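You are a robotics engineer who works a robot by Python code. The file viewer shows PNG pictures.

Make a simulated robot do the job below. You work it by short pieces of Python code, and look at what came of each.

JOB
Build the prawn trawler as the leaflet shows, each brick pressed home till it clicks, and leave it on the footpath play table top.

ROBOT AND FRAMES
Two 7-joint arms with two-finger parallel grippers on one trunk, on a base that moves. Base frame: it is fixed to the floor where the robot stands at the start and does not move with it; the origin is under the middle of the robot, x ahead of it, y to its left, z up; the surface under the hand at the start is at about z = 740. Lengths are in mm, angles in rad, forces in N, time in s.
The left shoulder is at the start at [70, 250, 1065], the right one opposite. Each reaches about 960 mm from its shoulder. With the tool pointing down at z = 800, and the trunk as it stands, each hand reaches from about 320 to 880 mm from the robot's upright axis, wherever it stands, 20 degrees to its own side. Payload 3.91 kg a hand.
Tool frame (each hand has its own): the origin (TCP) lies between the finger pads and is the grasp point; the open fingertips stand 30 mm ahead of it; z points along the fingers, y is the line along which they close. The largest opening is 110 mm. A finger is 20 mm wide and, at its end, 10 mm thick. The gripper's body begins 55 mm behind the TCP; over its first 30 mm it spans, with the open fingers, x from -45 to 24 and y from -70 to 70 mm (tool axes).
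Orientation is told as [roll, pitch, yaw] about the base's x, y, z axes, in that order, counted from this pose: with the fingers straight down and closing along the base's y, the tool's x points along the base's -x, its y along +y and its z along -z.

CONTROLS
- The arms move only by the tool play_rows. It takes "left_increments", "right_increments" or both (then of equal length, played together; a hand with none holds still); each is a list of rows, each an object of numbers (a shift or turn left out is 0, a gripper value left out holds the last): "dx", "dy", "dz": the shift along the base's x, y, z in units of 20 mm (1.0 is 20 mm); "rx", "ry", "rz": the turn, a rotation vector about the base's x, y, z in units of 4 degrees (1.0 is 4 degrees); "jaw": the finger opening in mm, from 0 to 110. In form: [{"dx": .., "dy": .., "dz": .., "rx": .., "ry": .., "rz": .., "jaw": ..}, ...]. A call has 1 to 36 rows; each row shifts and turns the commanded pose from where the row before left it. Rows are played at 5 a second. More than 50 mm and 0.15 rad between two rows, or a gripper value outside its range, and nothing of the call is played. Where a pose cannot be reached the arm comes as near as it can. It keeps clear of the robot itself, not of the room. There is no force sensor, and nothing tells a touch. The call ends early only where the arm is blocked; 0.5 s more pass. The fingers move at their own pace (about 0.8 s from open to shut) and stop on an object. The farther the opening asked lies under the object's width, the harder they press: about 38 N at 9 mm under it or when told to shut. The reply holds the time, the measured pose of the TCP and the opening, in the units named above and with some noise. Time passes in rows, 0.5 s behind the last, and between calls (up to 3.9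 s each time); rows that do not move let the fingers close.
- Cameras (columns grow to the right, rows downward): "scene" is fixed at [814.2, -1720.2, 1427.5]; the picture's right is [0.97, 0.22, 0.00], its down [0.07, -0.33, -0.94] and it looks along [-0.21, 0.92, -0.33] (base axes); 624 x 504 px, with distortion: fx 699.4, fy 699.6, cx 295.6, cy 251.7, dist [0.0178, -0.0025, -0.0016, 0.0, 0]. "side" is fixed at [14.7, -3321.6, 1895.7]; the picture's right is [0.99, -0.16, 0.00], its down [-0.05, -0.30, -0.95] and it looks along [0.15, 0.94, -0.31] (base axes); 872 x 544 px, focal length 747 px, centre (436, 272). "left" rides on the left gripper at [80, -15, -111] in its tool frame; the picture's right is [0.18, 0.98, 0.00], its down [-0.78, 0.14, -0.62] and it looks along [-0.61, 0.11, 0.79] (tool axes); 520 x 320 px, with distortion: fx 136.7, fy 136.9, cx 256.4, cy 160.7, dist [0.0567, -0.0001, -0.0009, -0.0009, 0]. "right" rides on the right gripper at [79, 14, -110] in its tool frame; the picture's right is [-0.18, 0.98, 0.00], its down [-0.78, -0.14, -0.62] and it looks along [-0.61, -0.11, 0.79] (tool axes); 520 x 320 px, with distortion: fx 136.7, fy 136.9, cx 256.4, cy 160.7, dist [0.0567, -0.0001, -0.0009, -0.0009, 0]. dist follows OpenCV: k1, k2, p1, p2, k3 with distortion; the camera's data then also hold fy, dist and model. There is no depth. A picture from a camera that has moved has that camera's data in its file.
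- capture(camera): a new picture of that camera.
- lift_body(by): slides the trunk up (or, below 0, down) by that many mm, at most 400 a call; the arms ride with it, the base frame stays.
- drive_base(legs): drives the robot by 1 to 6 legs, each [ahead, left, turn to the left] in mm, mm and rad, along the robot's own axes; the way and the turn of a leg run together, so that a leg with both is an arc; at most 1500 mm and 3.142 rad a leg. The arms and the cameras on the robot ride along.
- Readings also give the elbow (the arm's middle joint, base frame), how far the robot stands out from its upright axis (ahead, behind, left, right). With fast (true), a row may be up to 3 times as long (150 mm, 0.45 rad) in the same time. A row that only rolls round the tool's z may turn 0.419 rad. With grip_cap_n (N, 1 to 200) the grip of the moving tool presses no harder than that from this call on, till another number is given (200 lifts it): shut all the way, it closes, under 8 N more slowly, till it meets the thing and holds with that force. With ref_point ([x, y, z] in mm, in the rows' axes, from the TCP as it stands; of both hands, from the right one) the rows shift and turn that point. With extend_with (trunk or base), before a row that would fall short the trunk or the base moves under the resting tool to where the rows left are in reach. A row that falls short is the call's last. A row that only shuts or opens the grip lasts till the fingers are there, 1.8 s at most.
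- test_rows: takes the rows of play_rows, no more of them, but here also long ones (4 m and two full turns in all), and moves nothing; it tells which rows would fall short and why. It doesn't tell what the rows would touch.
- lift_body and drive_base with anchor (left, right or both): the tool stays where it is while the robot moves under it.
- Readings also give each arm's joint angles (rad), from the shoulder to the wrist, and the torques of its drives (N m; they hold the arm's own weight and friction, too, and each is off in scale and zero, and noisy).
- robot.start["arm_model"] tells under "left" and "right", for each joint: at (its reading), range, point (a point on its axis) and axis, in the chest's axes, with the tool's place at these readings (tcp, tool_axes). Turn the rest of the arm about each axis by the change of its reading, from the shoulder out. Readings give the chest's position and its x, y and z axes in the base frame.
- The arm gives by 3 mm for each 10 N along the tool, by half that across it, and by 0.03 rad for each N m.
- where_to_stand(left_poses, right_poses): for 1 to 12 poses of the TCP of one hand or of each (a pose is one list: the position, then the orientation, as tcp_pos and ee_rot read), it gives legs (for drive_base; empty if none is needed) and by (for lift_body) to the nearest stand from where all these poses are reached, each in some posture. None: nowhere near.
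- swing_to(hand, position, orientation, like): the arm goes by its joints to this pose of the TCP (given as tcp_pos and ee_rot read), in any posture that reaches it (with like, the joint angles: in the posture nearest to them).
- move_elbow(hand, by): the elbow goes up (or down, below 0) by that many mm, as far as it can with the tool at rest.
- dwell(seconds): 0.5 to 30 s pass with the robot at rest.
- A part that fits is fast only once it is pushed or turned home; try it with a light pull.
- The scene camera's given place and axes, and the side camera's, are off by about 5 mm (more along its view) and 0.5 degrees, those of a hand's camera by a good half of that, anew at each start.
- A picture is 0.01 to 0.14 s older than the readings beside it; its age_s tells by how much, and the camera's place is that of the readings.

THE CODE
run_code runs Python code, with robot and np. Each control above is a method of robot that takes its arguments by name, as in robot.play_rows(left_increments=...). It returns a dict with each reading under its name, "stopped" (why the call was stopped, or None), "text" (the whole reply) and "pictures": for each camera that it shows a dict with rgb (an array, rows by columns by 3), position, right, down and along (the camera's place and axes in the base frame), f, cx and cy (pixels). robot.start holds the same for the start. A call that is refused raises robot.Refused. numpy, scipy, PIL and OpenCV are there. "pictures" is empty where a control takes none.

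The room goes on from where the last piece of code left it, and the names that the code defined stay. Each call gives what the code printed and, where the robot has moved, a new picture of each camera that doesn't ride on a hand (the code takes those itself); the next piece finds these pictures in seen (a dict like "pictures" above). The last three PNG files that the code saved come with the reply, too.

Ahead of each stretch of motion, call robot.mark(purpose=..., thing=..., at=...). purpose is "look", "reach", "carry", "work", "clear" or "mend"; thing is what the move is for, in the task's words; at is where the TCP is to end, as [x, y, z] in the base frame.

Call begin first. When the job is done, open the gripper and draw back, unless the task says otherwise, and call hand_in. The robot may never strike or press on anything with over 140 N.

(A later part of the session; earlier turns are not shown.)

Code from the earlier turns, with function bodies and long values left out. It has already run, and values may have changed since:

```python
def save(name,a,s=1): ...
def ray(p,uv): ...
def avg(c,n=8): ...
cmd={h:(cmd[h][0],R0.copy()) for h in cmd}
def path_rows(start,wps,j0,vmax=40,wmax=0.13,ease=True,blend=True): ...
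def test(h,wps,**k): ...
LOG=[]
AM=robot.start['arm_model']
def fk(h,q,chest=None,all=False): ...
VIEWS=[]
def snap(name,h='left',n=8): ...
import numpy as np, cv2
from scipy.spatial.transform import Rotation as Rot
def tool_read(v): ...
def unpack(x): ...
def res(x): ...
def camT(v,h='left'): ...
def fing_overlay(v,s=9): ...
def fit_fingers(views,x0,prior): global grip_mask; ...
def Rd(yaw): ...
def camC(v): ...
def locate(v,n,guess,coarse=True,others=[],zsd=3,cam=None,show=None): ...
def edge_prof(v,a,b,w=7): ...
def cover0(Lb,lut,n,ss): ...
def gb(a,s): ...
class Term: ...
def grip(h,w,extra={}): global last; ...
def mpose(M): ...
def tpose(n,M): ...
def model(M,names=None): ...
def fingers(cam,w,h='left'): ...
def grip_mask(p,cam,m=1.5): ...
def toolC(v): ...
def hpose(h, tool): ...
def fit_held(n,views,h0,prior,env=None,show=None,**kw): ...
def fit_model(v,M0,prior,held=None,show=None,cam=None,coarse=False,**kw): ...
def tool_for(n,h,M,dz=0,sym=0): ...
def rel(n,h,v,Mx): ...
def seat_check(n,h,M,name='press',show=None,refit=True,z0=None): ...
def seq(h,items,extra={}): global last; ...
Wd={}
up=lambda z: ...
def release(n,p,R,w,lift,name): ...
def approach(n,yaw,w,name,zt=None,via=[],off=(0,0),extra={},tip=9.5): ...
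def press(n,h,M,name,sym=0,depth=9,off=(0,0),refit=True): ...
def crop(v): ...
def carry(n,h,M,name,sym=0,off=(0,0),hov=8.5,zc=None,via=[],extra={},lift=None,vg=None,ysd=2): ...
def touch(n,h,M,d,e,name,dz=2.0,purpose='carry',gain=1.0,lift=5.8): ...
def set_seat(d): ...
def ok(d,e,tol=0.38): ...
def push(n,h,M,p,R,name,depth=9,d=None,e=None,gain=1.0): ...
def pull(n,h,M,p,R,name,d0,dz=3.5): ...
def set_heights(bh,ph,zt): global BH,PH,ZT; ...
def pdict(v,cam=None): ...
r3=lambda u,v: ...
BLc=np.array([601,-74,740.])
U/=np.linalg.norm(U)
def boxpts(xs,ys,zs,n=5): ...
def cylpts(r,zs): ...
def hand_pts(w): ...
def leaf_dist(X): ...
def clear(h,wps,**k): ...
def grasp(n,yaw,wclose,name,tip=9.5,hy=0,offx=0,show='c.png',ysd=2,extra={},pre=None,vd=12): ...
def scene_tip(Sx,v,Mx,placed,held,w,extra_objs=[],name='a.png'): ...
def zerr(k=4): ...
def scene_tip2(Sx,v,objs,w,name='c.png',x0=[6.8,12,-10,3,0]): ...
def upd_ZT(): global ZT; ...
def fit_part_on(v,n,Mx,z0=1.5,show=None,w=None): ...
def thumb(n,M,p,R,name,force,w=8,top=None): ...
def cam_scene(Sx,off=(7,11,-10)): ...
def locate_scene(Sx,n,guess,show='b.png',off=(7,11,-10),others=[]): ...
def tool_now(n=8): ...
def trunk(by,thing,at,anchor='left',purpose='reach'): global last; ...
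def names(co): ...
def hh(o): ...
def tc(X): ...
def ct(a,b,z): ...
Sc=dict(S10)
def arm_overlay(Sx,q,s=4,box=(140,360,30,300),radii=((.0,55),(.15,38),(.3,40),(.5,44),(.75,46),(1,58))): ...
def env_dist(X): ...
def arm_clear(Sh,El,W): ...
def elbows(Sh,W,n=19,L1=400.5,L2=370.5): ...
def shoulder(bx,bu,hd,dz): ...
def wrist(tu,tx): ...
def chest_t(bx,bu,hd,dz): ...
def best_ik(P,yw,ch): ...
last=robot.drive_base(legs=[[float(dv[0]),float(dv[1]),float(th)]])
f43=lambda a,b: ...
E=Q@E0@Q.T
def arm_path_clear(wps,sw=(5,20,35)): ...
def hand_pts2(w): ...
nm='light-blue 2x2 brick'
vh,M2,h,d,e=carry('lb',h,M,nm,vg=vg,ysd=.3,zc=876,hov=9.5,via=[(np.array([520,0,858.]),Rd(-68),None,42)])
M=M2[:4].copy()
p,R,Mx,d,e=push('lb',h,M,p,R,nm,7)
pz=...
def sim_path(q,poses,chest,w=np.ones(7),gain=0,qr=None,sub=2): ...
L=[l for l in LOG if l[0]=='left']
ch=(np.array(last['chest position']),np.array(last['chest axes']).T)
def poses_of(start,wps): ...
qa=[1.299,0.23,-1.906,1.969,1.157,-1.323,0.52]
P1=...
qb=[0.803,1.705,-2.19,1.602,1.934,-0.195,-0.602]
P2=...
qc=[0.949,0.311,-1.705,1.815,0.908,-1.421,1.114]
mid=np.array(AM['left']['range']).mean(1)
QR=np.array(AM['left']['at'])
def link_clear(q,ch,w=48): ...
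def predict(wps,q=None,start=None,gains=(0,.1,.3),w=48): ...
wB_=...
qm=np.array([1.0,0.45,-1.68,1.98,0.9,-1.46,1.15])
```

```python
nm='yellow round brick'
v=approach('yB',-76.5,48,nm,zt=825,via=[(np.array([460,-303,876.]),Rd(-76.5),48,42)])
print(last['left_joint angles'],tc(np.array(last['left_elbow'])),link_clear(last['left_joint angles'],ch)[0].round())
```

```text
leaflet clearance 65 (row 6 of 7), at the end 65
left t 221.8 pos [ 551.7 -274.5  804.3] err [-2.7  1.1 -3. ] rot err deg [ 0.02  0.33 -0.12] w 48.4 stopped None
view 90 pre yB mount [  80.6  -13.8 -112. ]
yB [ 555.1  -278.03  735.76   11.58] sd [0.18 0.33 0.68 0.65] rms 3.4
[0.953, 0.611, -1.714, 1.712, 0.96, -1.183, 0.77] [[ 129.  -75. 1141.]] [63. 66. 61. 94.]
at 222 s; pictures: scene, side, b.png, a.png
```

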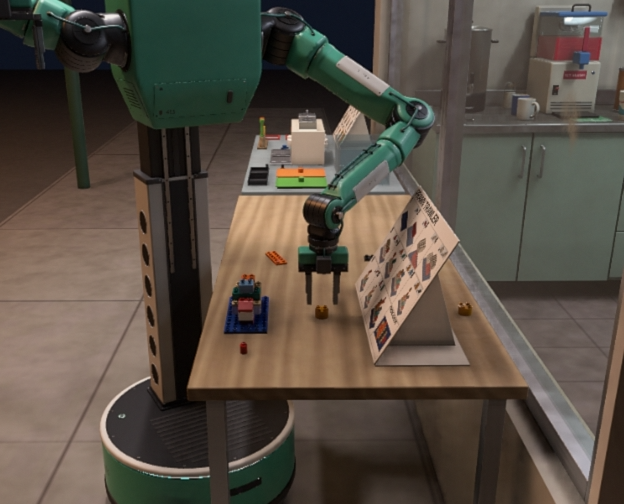

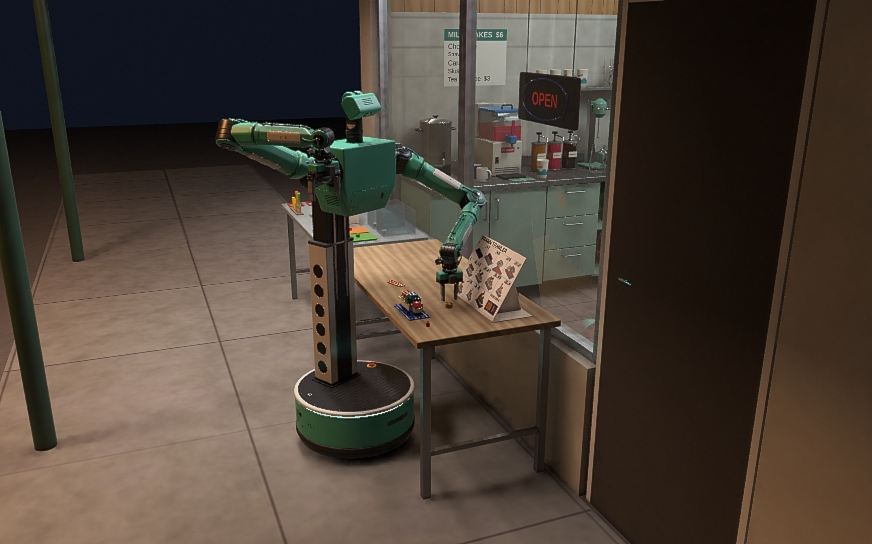

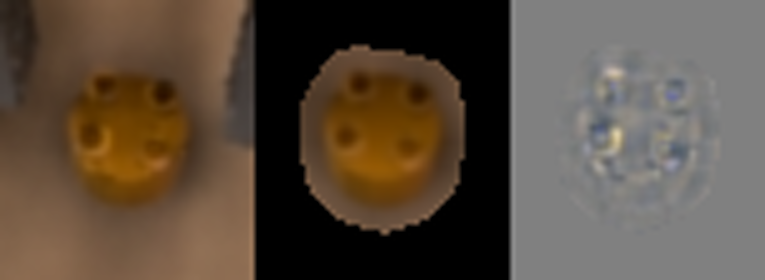

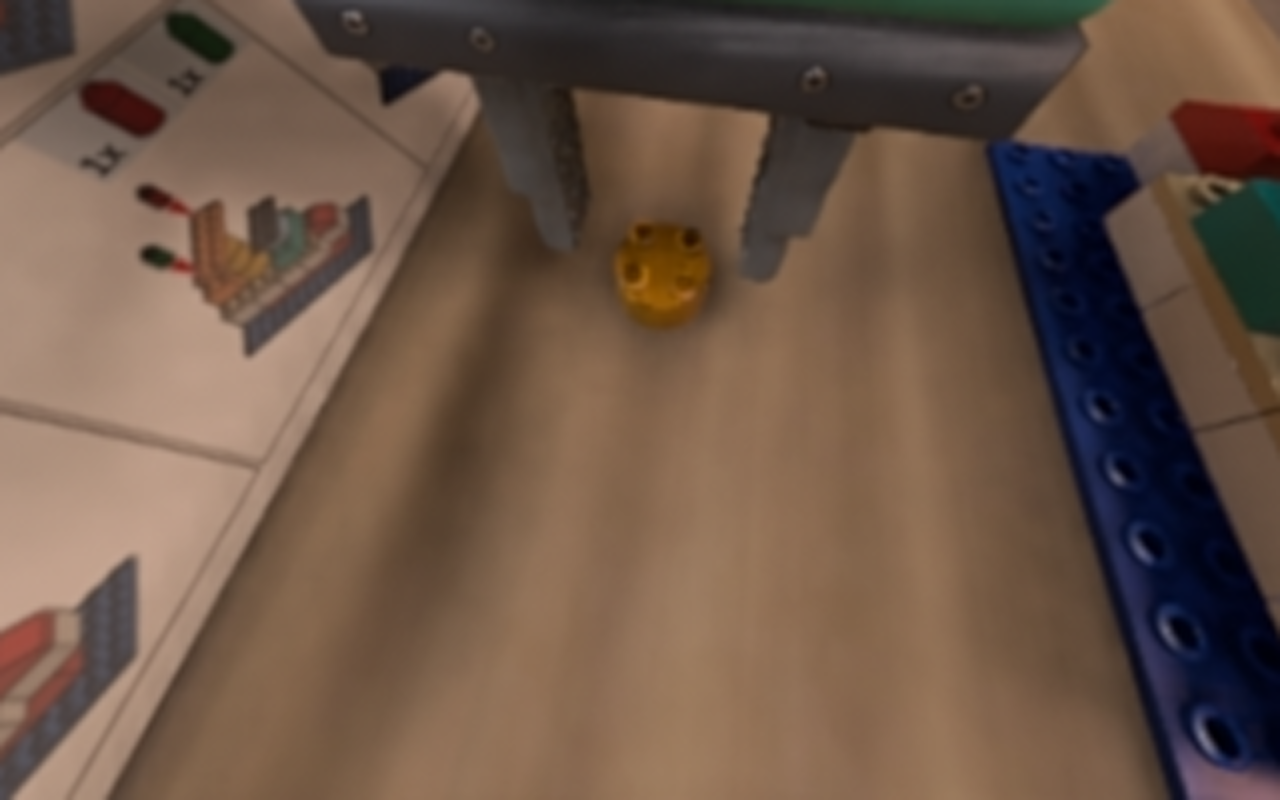

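```python
ys_=[]
for k in (62,64,65,75,77,86,88):
    x_=locate(VIEWS[k],'yB',[553.5,-275.5,739 if 'press' not in VIEWS[k]['name'] else 732,12.5],zsd=2); ys_.append(x_[3])
ym=np.mean(ys_); print(ym,np.std(ys_))
print(upd_ZT()); ZT=739.1
vg,h=grasp('yB',ym-90,18,nm,tip=7.5,ysd=1)
save('a.png',vg['rgb'][:200,100:420][::-1,::-1],4)
print(link_clear(last['left_joint angles'],ch)[0].round())
```

```text
yB [ 556.12 -273.69  734.04   12.67] sd [0.24 0.07 0.24 0.21] rms 3.5
yB [ 552.25 -274.5   737.8    13.46] sd [0.2  0.06 0.21 0.21] rms 3.3
yB [ 554.28 -274.39  730.22   13.42] sd [0.24 0.06 0.24 0.18] rms 3.3
yB [ 557.63 -276.26  737.09   13.46] sd [0.28 0.09 0.3  0.33] rms 3.9
yB [ 554.88 -275.82  730.74   13.34] sd [0.24 0.08 0.24 0.29] rms 2.9
yB [ 556.14 -275.23  737.28   13.61] sd [0.4  0.12 0.44 0.44] rms 2.9
yB [ 557.86 -275.72  729.23   12.81] sd [0.41 0.12 0.45 0.52] rms 3.5
13.252457723912755 0.33615341212565786
739.0242487826827
leaflet clearance 55 (row 3 of 4), at the end 55
left t 223.7 pos [ 551.1 -274.7  773.3] err [-3.3  2.1 -3.3] rot err deg [-0.03  0.32 -0.33] w 30.4 stopped None
view 91 grip yB mount [  79.4  -15.  -112.5]
held yB [ 0.41 -0.04 37.54  0.74 -0.01  0.02] sd [0.13 0.12 0.1  0.52 0.1  0.1 ] [3.1]
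[49. 58. 51. 82.]
at 224 s; pictures: scene, side, c.png, a.png
```

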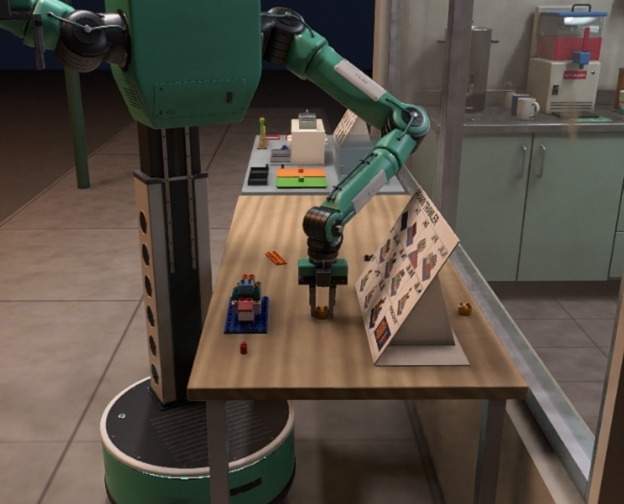

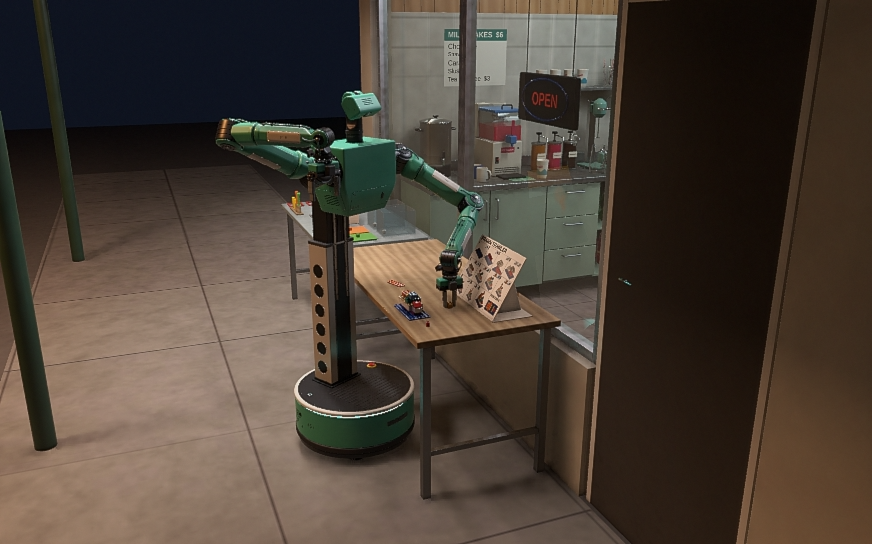

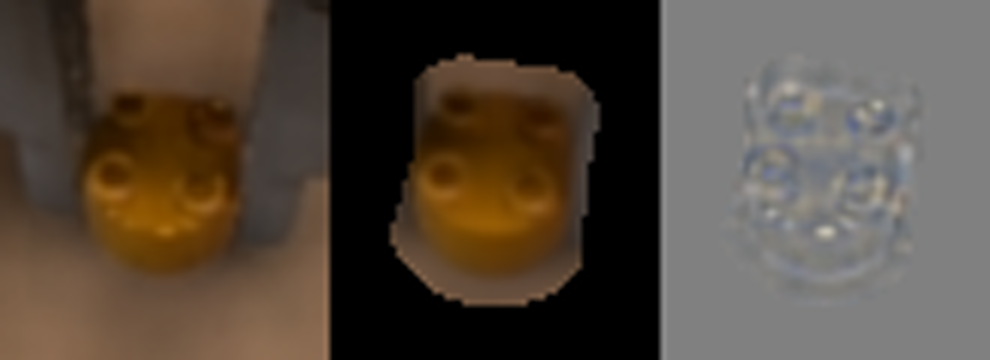

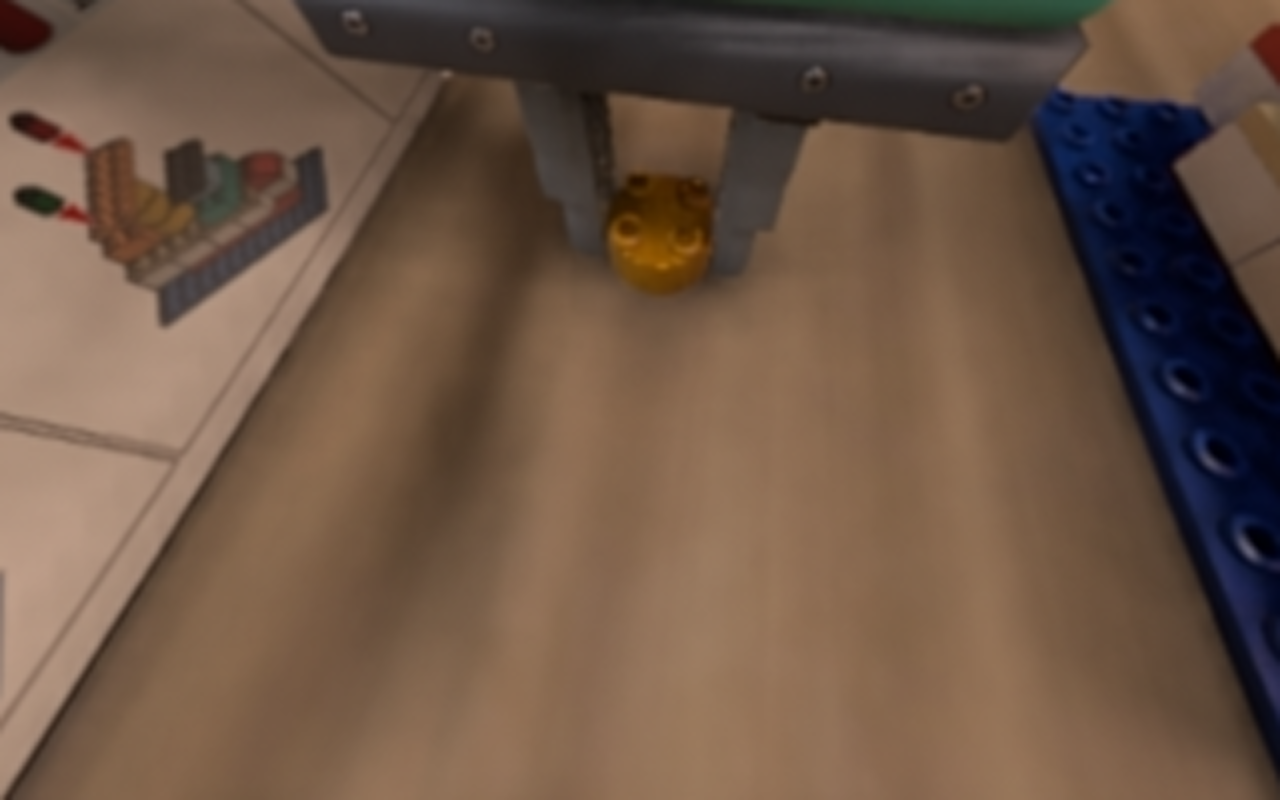

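```python
h[1]=0.18;h[3]=0.2
vh,M2,h,d,e=carry('yB',h,M,nm,vg=vg,ysd=.3,zc=872,lift=26,via=[(np.array([470,-266,868.]),Rd(-76.4),None,42)])
```

```text
leaflet clearance 70 (row 0 of 9), at the end 253
left t 226.0 pos [ 375.2 -276.1  851.8] err [-2.3  1.5 -3.9] rot err deg [-0.14  0.22 -0.1 ] w 30.4 stopped None
view 92 hover yB mount [  79.2  -15.7 -113.2]
model [ 385.18 -308.13  739.32  -76.2     0.01   -0.17] sd [0.07 0.05 0.13 0.04 0.06 0.05] 3.2
held yB [ 0.23  0.01 37.57  0.63  0.    0.01] sd [0.11 0.1  0.1  0.25 0.1  0.1 ] [3.2, 3.4]
  part off its seat (i,j,up) [0.3  0.08 8.11] deg [-0.17  0.04  0.43]
at 226 s; pictures: scene, side, a.png, b.png, c.png
```

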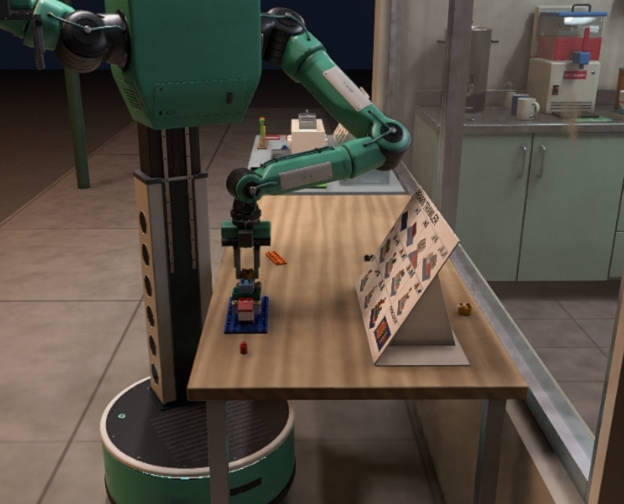

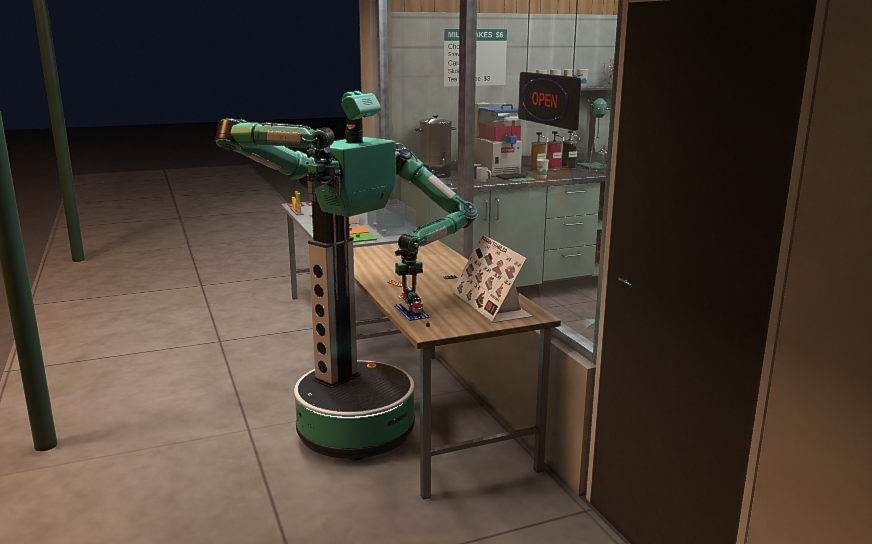

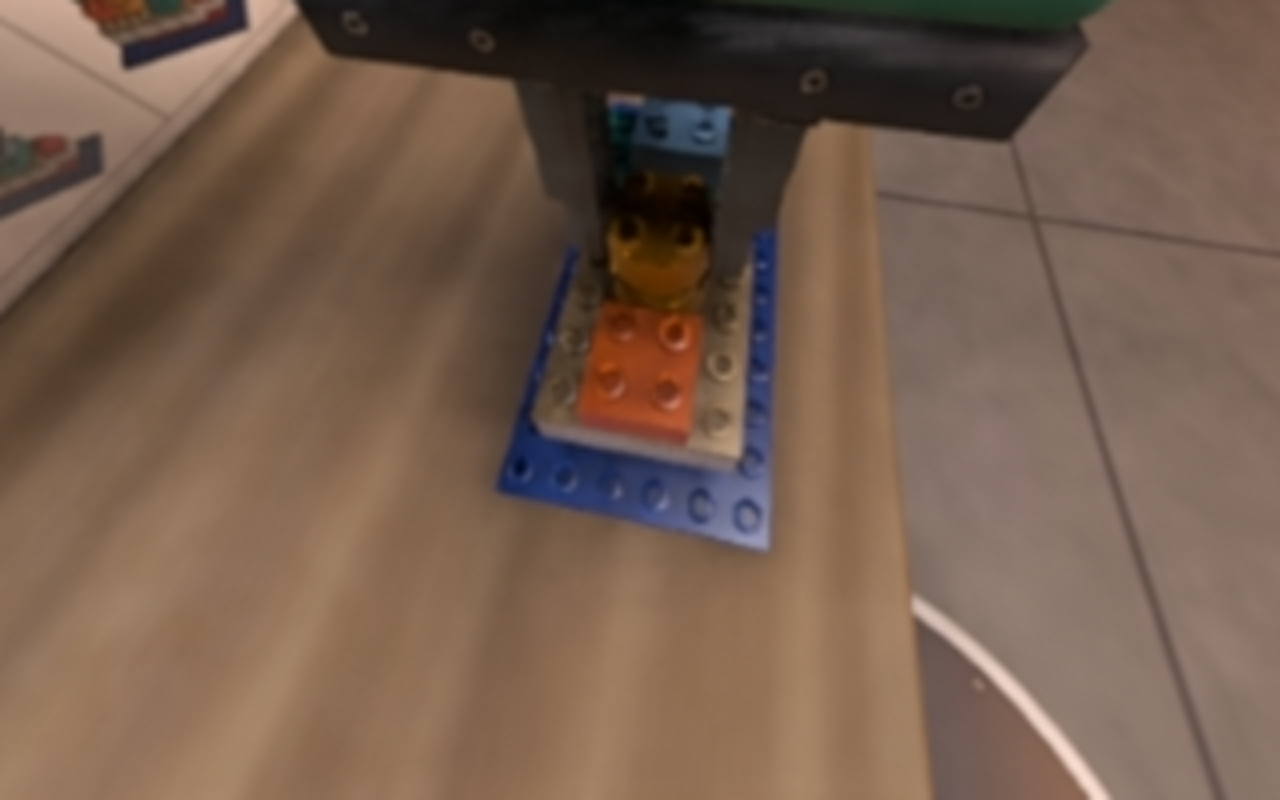

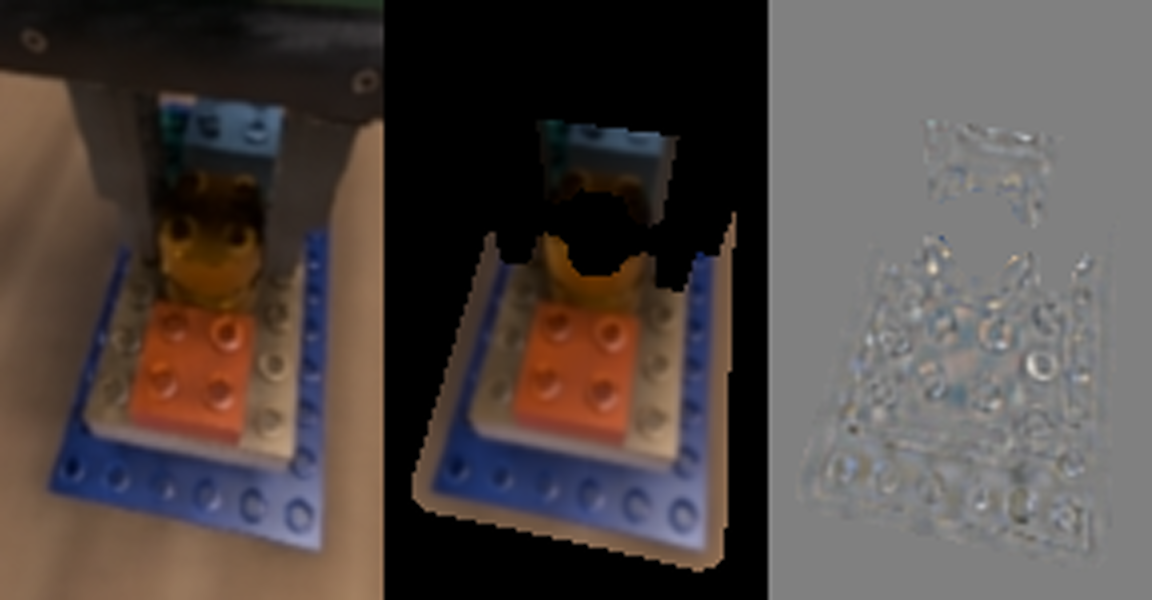

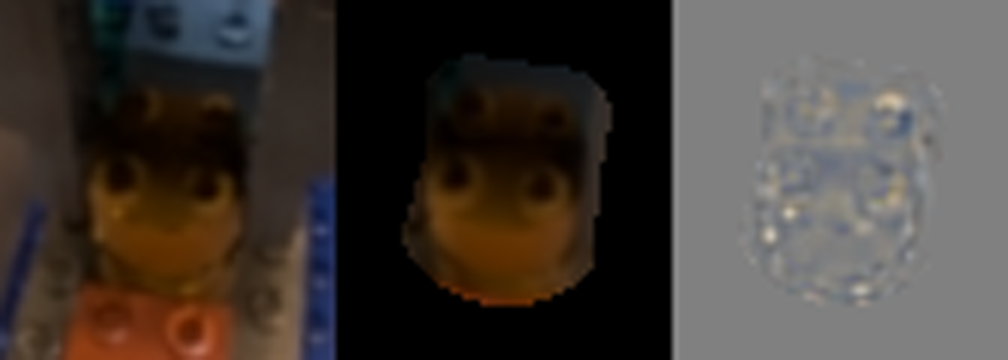

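```python
h[1]=0.2; h[3]=0.4; d,e=rel('yB',h,vh,M2)
M=M2[:4].copy(); set_seat(d); d[1]-=0.1
p,R,Mx,d,e=touch('yB',h,M,d,e,nm,dz=1.3,lift=5.8)
print(ok(d,e,0.45))
```

```text
part off its seat (i,j,up) [0.3  0.27 8.11] deg [-0.17  0.04  0.19]
seat z 847.58
left t 226.9 pos [ 374.8 -277.1  848.9] err [-2.4  0.2  0. ] rot err deg [-0.25  0.19  0.09] w 30.4 stopped None
view 93 touch yB mount [  81.7  -16.6 -110.4]
model [ 385.03 -308.03  737.28  -76.54    0.13   -0.12] sd [0.06 0.05 0.13 0.04 0.06 0.05] 3.3
  part off its seat (i,j,up) [-0.08 -0.14  3.27] deg [-0.15 -0.09  0.34]
True
at 227 s; pictures: scene, side, a.png
```

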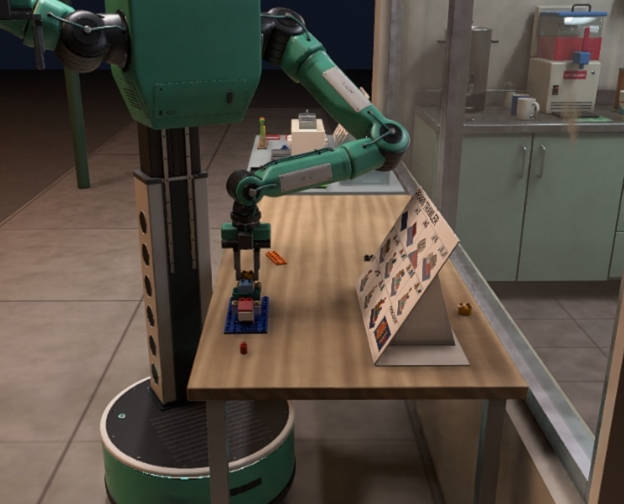

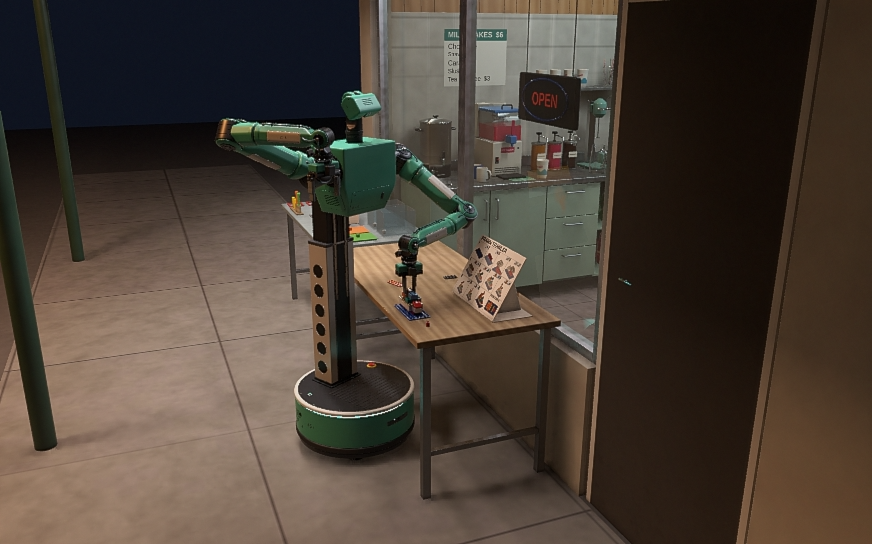

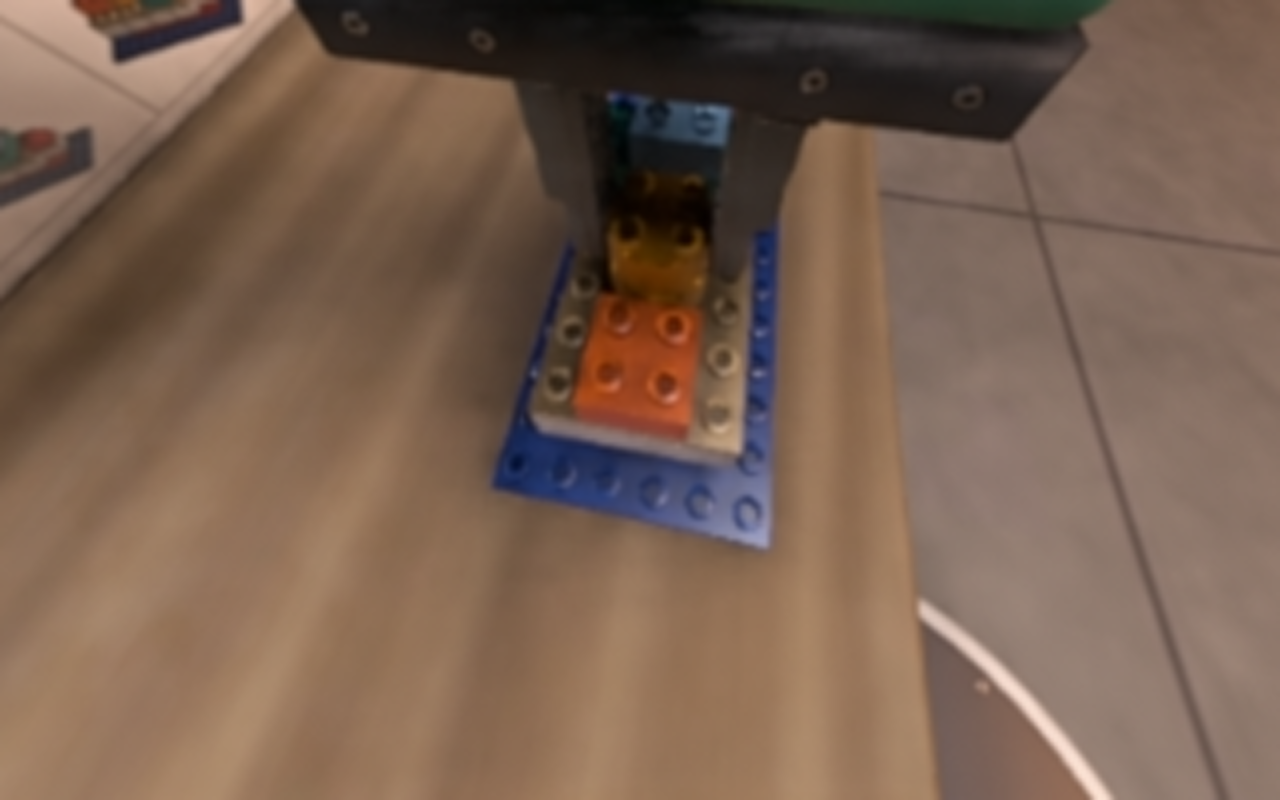

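```python
p,R,Mx,d,e=push('yB',h,M,p,R,nm,7)
```

```text
left t 227.8 pos [ 374.9 -276.9  846. ] err [-2.3  0.4  5.4] rot err deg [-0.29  0.12  0.04] w 30.4 stopped None
view 94 press yB mount [  80.8  -15.  -110.2]
model [ 385.22 -307.83  732.18  -76.42    0.33   -0.15] sd [0.06 0.05 0.13 0.04 0.06 0.05] 3.3
  part off its seat (i,j,up) [-0.16 -0.2  -0.03] deg [-0.23 -0.28  0.22]
  force about 23 N [11.82, -0.48, 6.3, 1.34, 0.46, 0.19, 0.07]
at 228 s; pictures: scene, side, a.png
```

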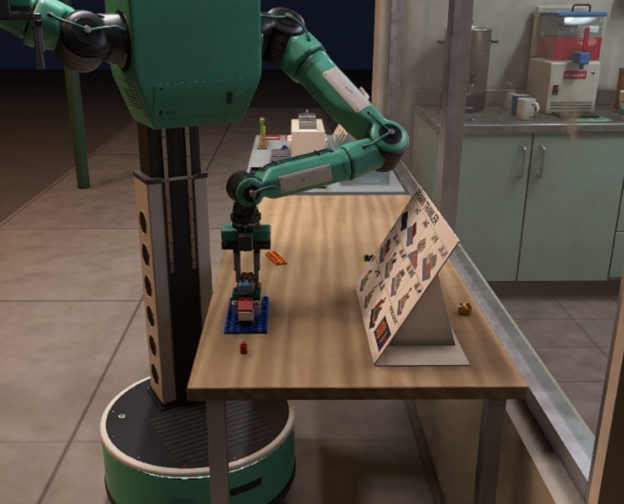

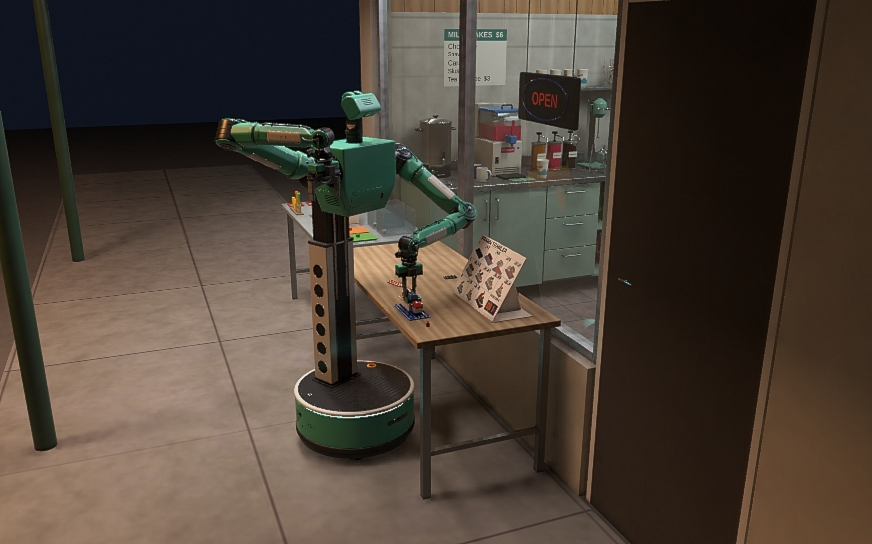

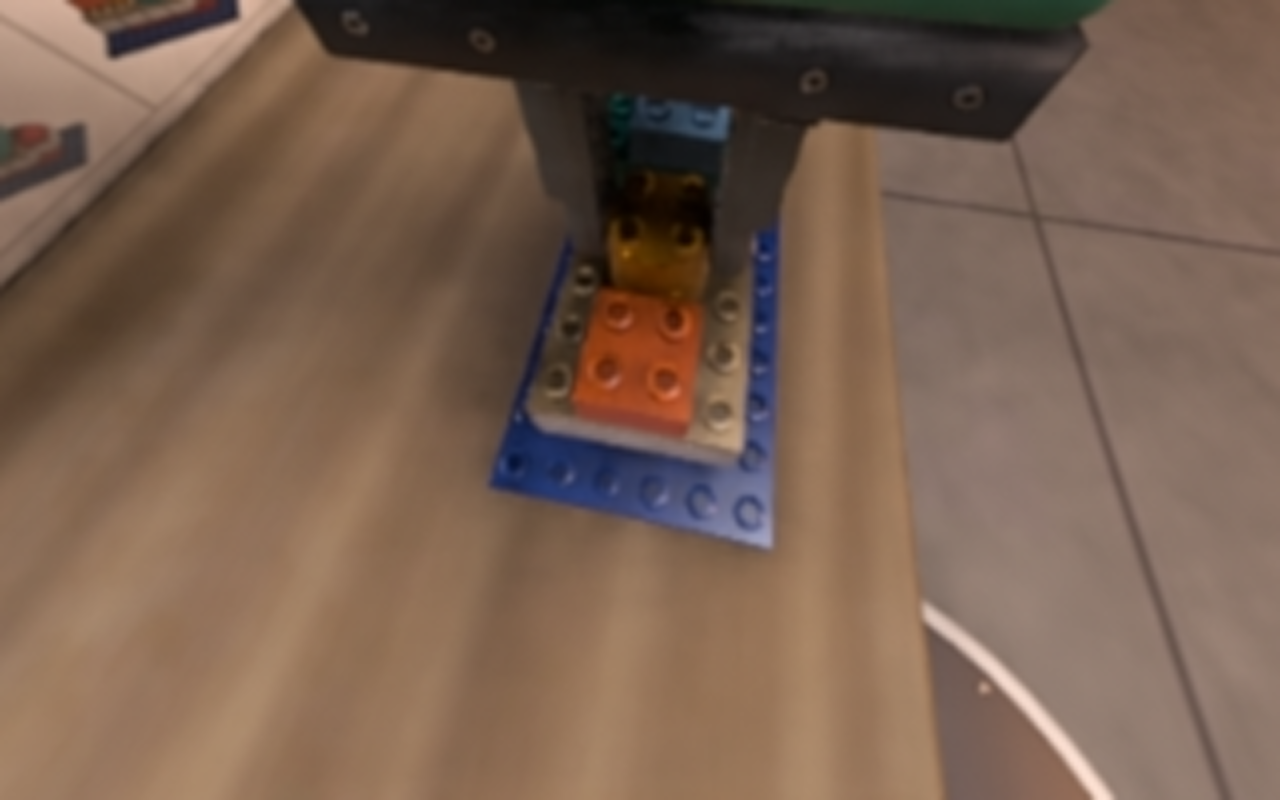

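```python
M[:2]=Mx[:2];M[3]=Mx[3]
release('yB',p+up(d[2]),R,48,30,nm)
def on_u(cam,uv,u0):
    r_=ray(cam,np.array(uv,float)); o=np.array(cam['position']); return tc(o+r_*((u0-(o-BLc)@U)/(r_@U)))[0]
print('support back edge, right end',on_u(Sc,(330+625/5-.5,170+875/5-.5),338),on_u(Sc,(330+542/5-.5,170+520/5-.5),338))
v=VIEWS[43]; print('left end',[on_u(v,f43(*k),80) for k in ((427,419),(350,260),(290,130),(218,0))])
Wd['yC']=np.r_[ct(238,168,739.1),12.3]
for yw,tx in ((-77.7,0),(-167.7,0),(12.3,0)):
    print(yw)
    wC_=[(ct(-60,-75,860),Rd((yw-76)/2),48,42),(ct(190,-120,830),Rd(yw),48,42),(ct(250,-20,815),Rd(yw),48,42),(ct(250,110,812),Rd(yw),48,30),(ct(238,165,808),Rd(yw),48,25),(ct(238,168,776),Rd(yw),48,18)]
    predict(wC_,gains=(.1,)); test('left',wC_)
```

```text
left t 229.8 pos [ 373.9 -275.   875.2] err [-3.3  2.3 -2.3] rot err deg [-0.29  0.12  0.04] w 48.2 stopped None
support back edge, right end [181. 338. 741.] [135. 338. 903.]
left end [array([174.,  80., 735.]), array([150.,  80., 820.]), array([137.,  80., 862.]), array([130.,  80., 890.])]
-77.7
gain 0.1 min hand/fore/elbow/upper [15. 34. 64. 69.] rows [25 25  0  0] of 26 end [ 15.  34.  70. 153.] elbow [ 165. -132. 1172.] q [ 0.96  0.8  -1.57  1.07  1.39 -0.98 -0.19] margin 0.20
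26 rows: every row is in reach
-167.7
gain 0.1 min hand/fore/elbow/upper [32. 36. 66. 71.] rows [17 25  0  0] of 26 end [ 33.  36.  77. 157.] elbow [ 168. -125. 1183.] q [ 1.01  0.79 -1.68  1.07  1.45 -0.94 -1.75] margin 0.20
26 rows: every row is in reach
12.3
gain 0.1 min hand/fore/elbow/upper [ 0. 31. 62. 67.] rows [23 25  0  0] of 26 end [  0.  31.  63. 148.] elbow [ 160. -139. 1159.] q [ 0.9   0.79 -1.46  1.07  1.32 -1.03  1.37] margin 0.20
26 rows: every row is in reach
at 230 s; pictures: scene, side
```

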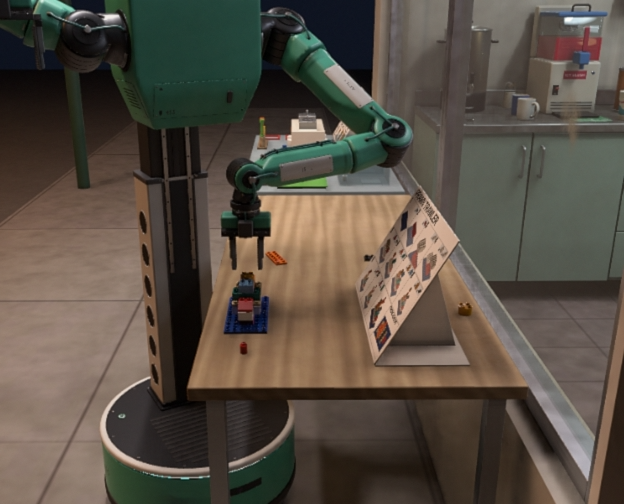

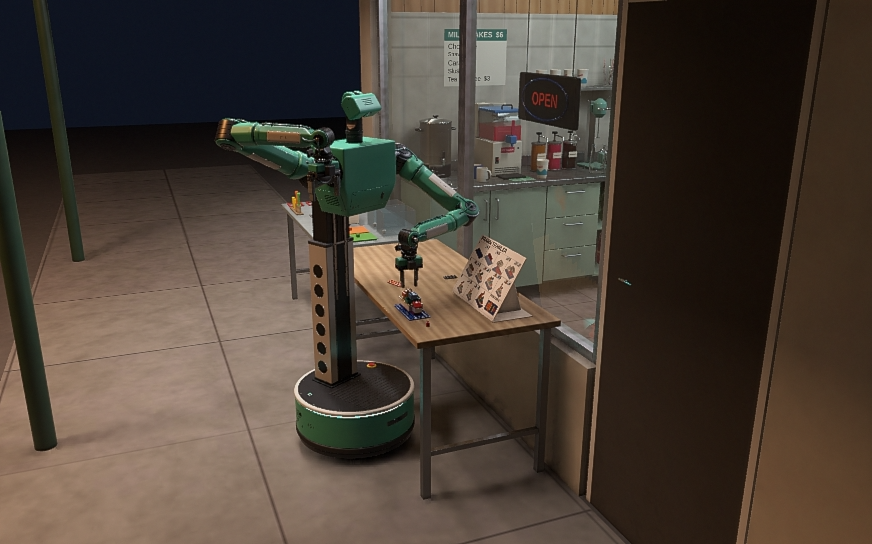

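```python
yw=-77.7
wC_=[(ct(-90,-50,866),Rd(-76.8),46,42),(ct(20,-105,852),Rd(-77),46,42),(ct(170,-110,832),Rd(yw),46,42),(ct(235,-55,820),Rd(yw),46,38),(ct(253,20,815),Rd(yw),46,34),(ct(251,110,812),Rd(yw),46,28),(ct(241,163,809),Rd(yw),46,20)]
predict(wC_,w=46)
robot.mark(purpose='reach',thing=nm,at=ct(238,168,777).round().tolist())
seq('left',[('path',wC_)])
v=snap('pre yC'); Wd['yC']=locate(v,'yC',np.r_[ct(240,168,739.1),12.3],zsd=3,show='b.png'); save('a.png',v['rgb'][::-1,::-1],3)
print(tc(Wd['yC'][:3]),last['left_joint angles'],tc(np.array(last['left_elbow'])),link_clear(last['left_joint angles'],(np.array(last['chest position']),np.array(last['chest axes']).T),46)[0].round())
S11=avg('scene',8); save('c.png',S11['rgb'][60:360,330:560],4)
```

```text
gain 0 min hand/fore/elbow/upper [29. 38. 63. 68.] rows [24 24  0  0] of 25 end [ 29.  38. 112. 143.] elbow [ 182. -133. 1216.] q [ 1.12  0.85 -1.8   1.17  1.5  -0.94 -0.14] margin 0.19
gain 0.1 min hand/fore/elbow/upper [29. 38. 64. 69.] rows [24 24  0  0] of 25 end [ 29.  38.  99. 148.] elbow [ 177. -147. 1193.] q [ 1.01  0.86 -1.59  1.17  1.39 -1.02 -0.15] margin 0.19
gain 0.3 min hand/fore/elbow/upper [29. 38. 67. 72.] rows [24 24  0  0] of 25 end [ 29.  38.  92. 152.] elbow [ 173. -154. 1181.] q [ 0.95  0.86 -1.48  1.17  1.33 -1.06 -0.16] margin 0.19
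left t 235.4 pos [ 868.6 -173.8  806.9] err [-4.6  2.9 -2.1] rot err deg [-0.04  0.38 -0.36] w 46.3 stopped None
view 95 pre yC mount [  79.5  -14.8 -111.9]
yC [ 876.53 -180.73  737.31   34.02] sd [0.3  0.53 1.02 1.22] rms 5.3
[[243. 168. 737.]] [1.126, 0.857, -1.803, 1.175, 1.506, -0.932, -0.145] [[ 186. -136. 1215.]] [ 29.  39. 113. 140.]
at 235 s; pictures: scene, side, b.png, a.png, c.png
```

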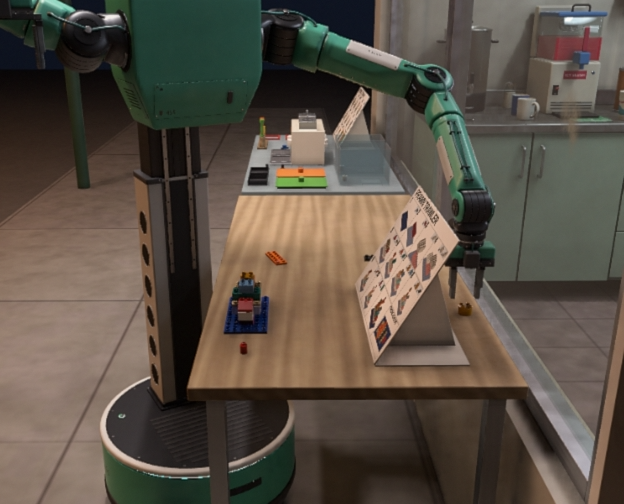

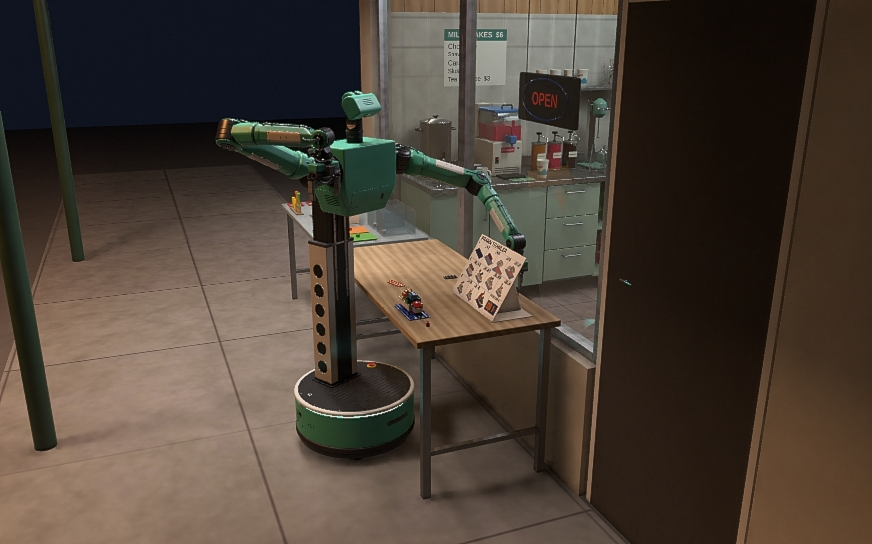

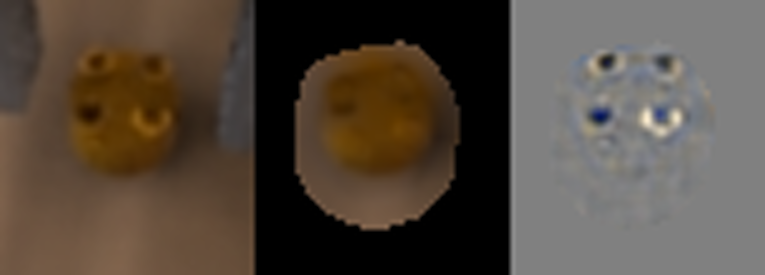

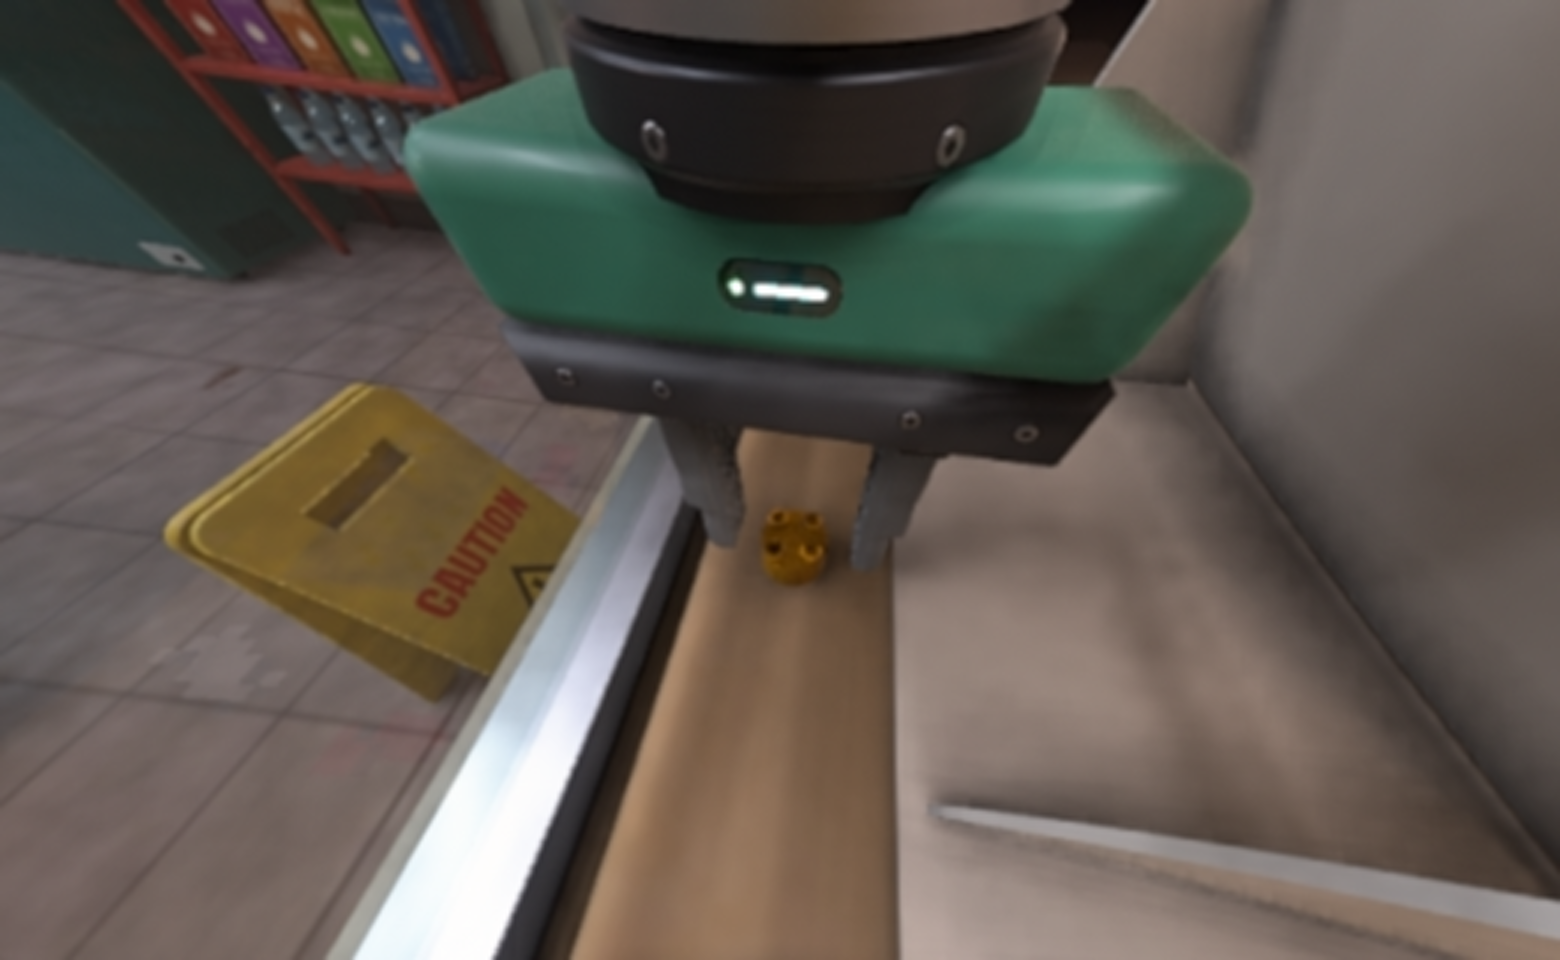

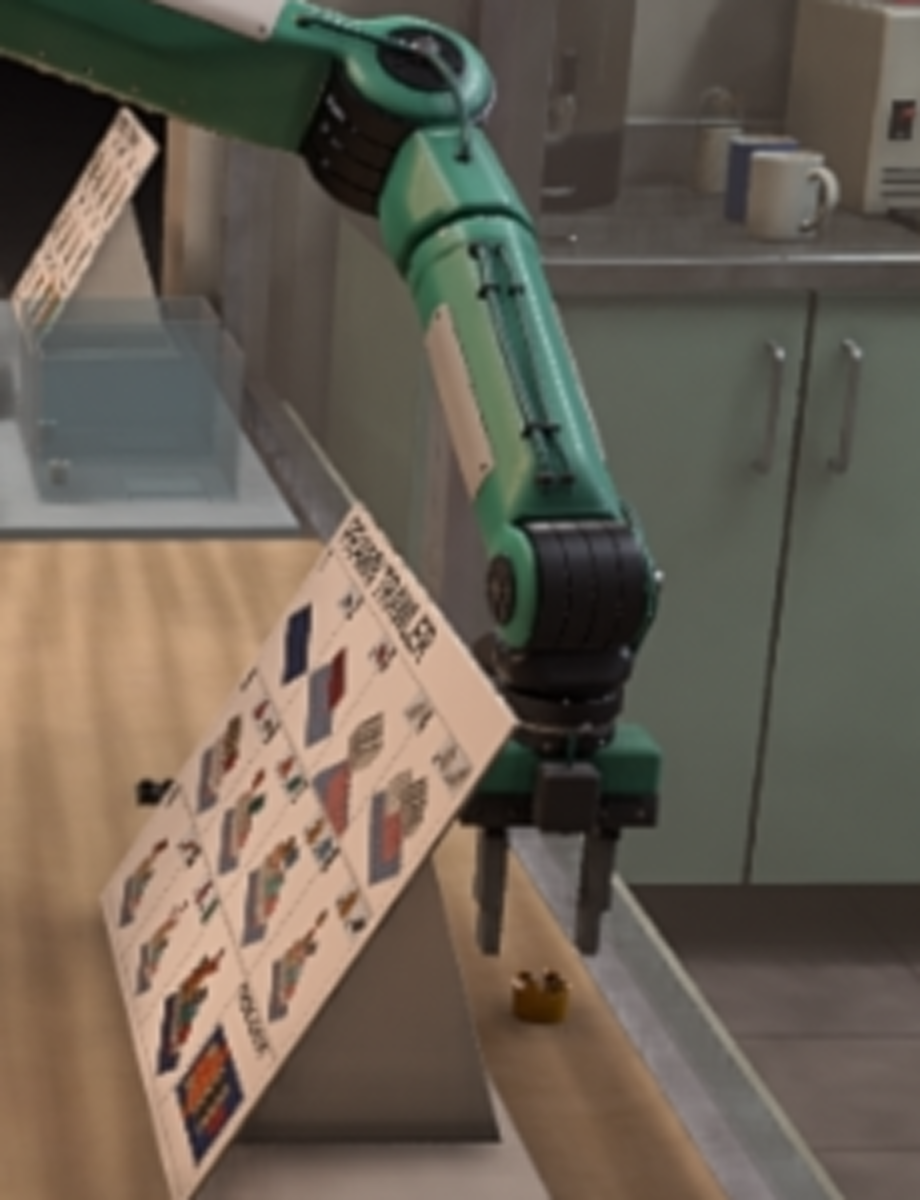

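```python
res_=[]
for y0 in (10,16):
    for dz_ in (0,):
        x_=locate(v,'yC',[877,-184,737.3,y0],zsd=2,show='b.png',coarse=False); x_=locate(v,'yC',x_,zsd=2,show='b.png',coarse=False); res_.append(x_)
Wd['yC']=np.mean(res_,0); print(tc(Wd['yC'][:3]), tool_read(v)[0]-v['cmd'][0])
```

```text
yC [ 878.32 -187.84  736.81   19.09] sd [0.23 0.38 0.71 0.63] rms 3.3
yC [ 879.45 -190.3   733.35   19.29] sd [0.2  0.34 0.65 0.52] rms 2.9
yC [ 878.42 -187.89  738.     19.33] sd [0.19 0.27 0.5  0.46] rms 2.8
yC [ 879.12 -189.44  734.98   19.8 ] sd [0.19 0.32 0.58 0.53] rms 3.0
[[244. 177. 734.]] [-4.89473536  2.69756224 -2.10619583]
at 235 s; pictures: b.png
```

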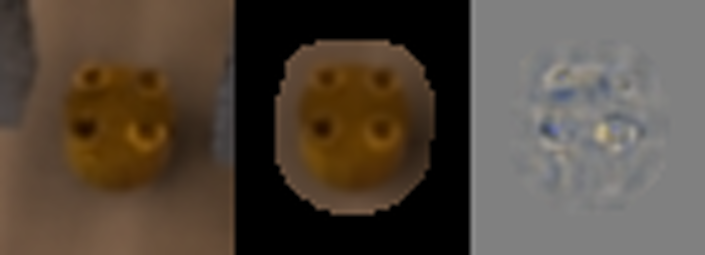

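```python
ZT=738.8
predict([(np.array([878,-187,790.]),Rd(-70.6),46,18),(np.array([878,-187,776.]),Rd(-70.6),46,12)],w=46,gains=(0,))
vg,h=grasp('yC',-70.6,18,nm,tip=7.5,ysd=1,pre=16)
save('a.png',vg['rgb'][:200,100:420][::-1,::-1],4)
print(link_clear(last['left_joint angles'],(np.array(last['chest position']),np.array(last['chest axes']).T),32)[0].round(),tool_read(vg)[0]-vg['cmd'][0])
```

```text
gain 0 min hand/fore/elbow/upper [ 20.  40.  81. 144.] rows [3 0 3 0] of 4 end [ 20.  41.  81. 155.] elbow [ 170. -111. 1192.] q [ 1.08  0.77 -1.79  1.04  1.53 -0.91 -0.07] margin 0.76
Traceback (most recent call last):
  File "code135", line 2, in <module>
    predict([(np.array([878,-187,790.]),Rd(-70.6),46,18),(np.array([878,-187,776.]),Rd(-70.6),46,12)],w=46,gains=(0,))
    ~~~~~~~^^^^^^^^^^^^^^^^^^^^^^^^^^^^^^^^^^^^^^^^^^^^^^^^^^^^^^^^^^^^^^^^^^^^^^^^^^^^^^^^^^^^^^^^^^^^^^^^^^^^^^^^^^^
  File "code126", line 14, in predict
    return qe
           ^^
UnboundLocalError: cannot access local variable 'qe' where it is not associated with a value
at 235 s; pictures: none, as the robot has not moved
```

```python
vg,h=grasp('yC',-70.6,18,nm,tip=7.5,ysd=1,pre=16)
save('a.png',vg['rgb'][:200,100:420][::-1,::-1],4)
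print(link_clear(last['left_joint angles'],(np.array(last['chest position']),np.array(last['chest axes']).T),32)[0].round(),tool_read(vg)[0]-vg['cmd'][0])
```

```text
leaflet clearance 38 (row 0 of 4), at the end 40
left t 237.0 pos [ 876.  -186.9  773.2] err [-2.2  0.9 -3.1] rot err deg [-0.31  0.32 -0.12] w 30.9 stopped None
view 96 grip yC mount [  81.6  -15.7 -112.4]
held yC [ 0.15  0.26 37.5  -0.98 -0.01  0.01] sd [0.13 0.12 0.1  0.47 0.1  0.1 ] [3.1]
[ 26.  41.  80. 155.] [-3.11203043  1.58371955 -2.8888859 ]
at 237 s; pictures: scene, side, c.png, a.png
```

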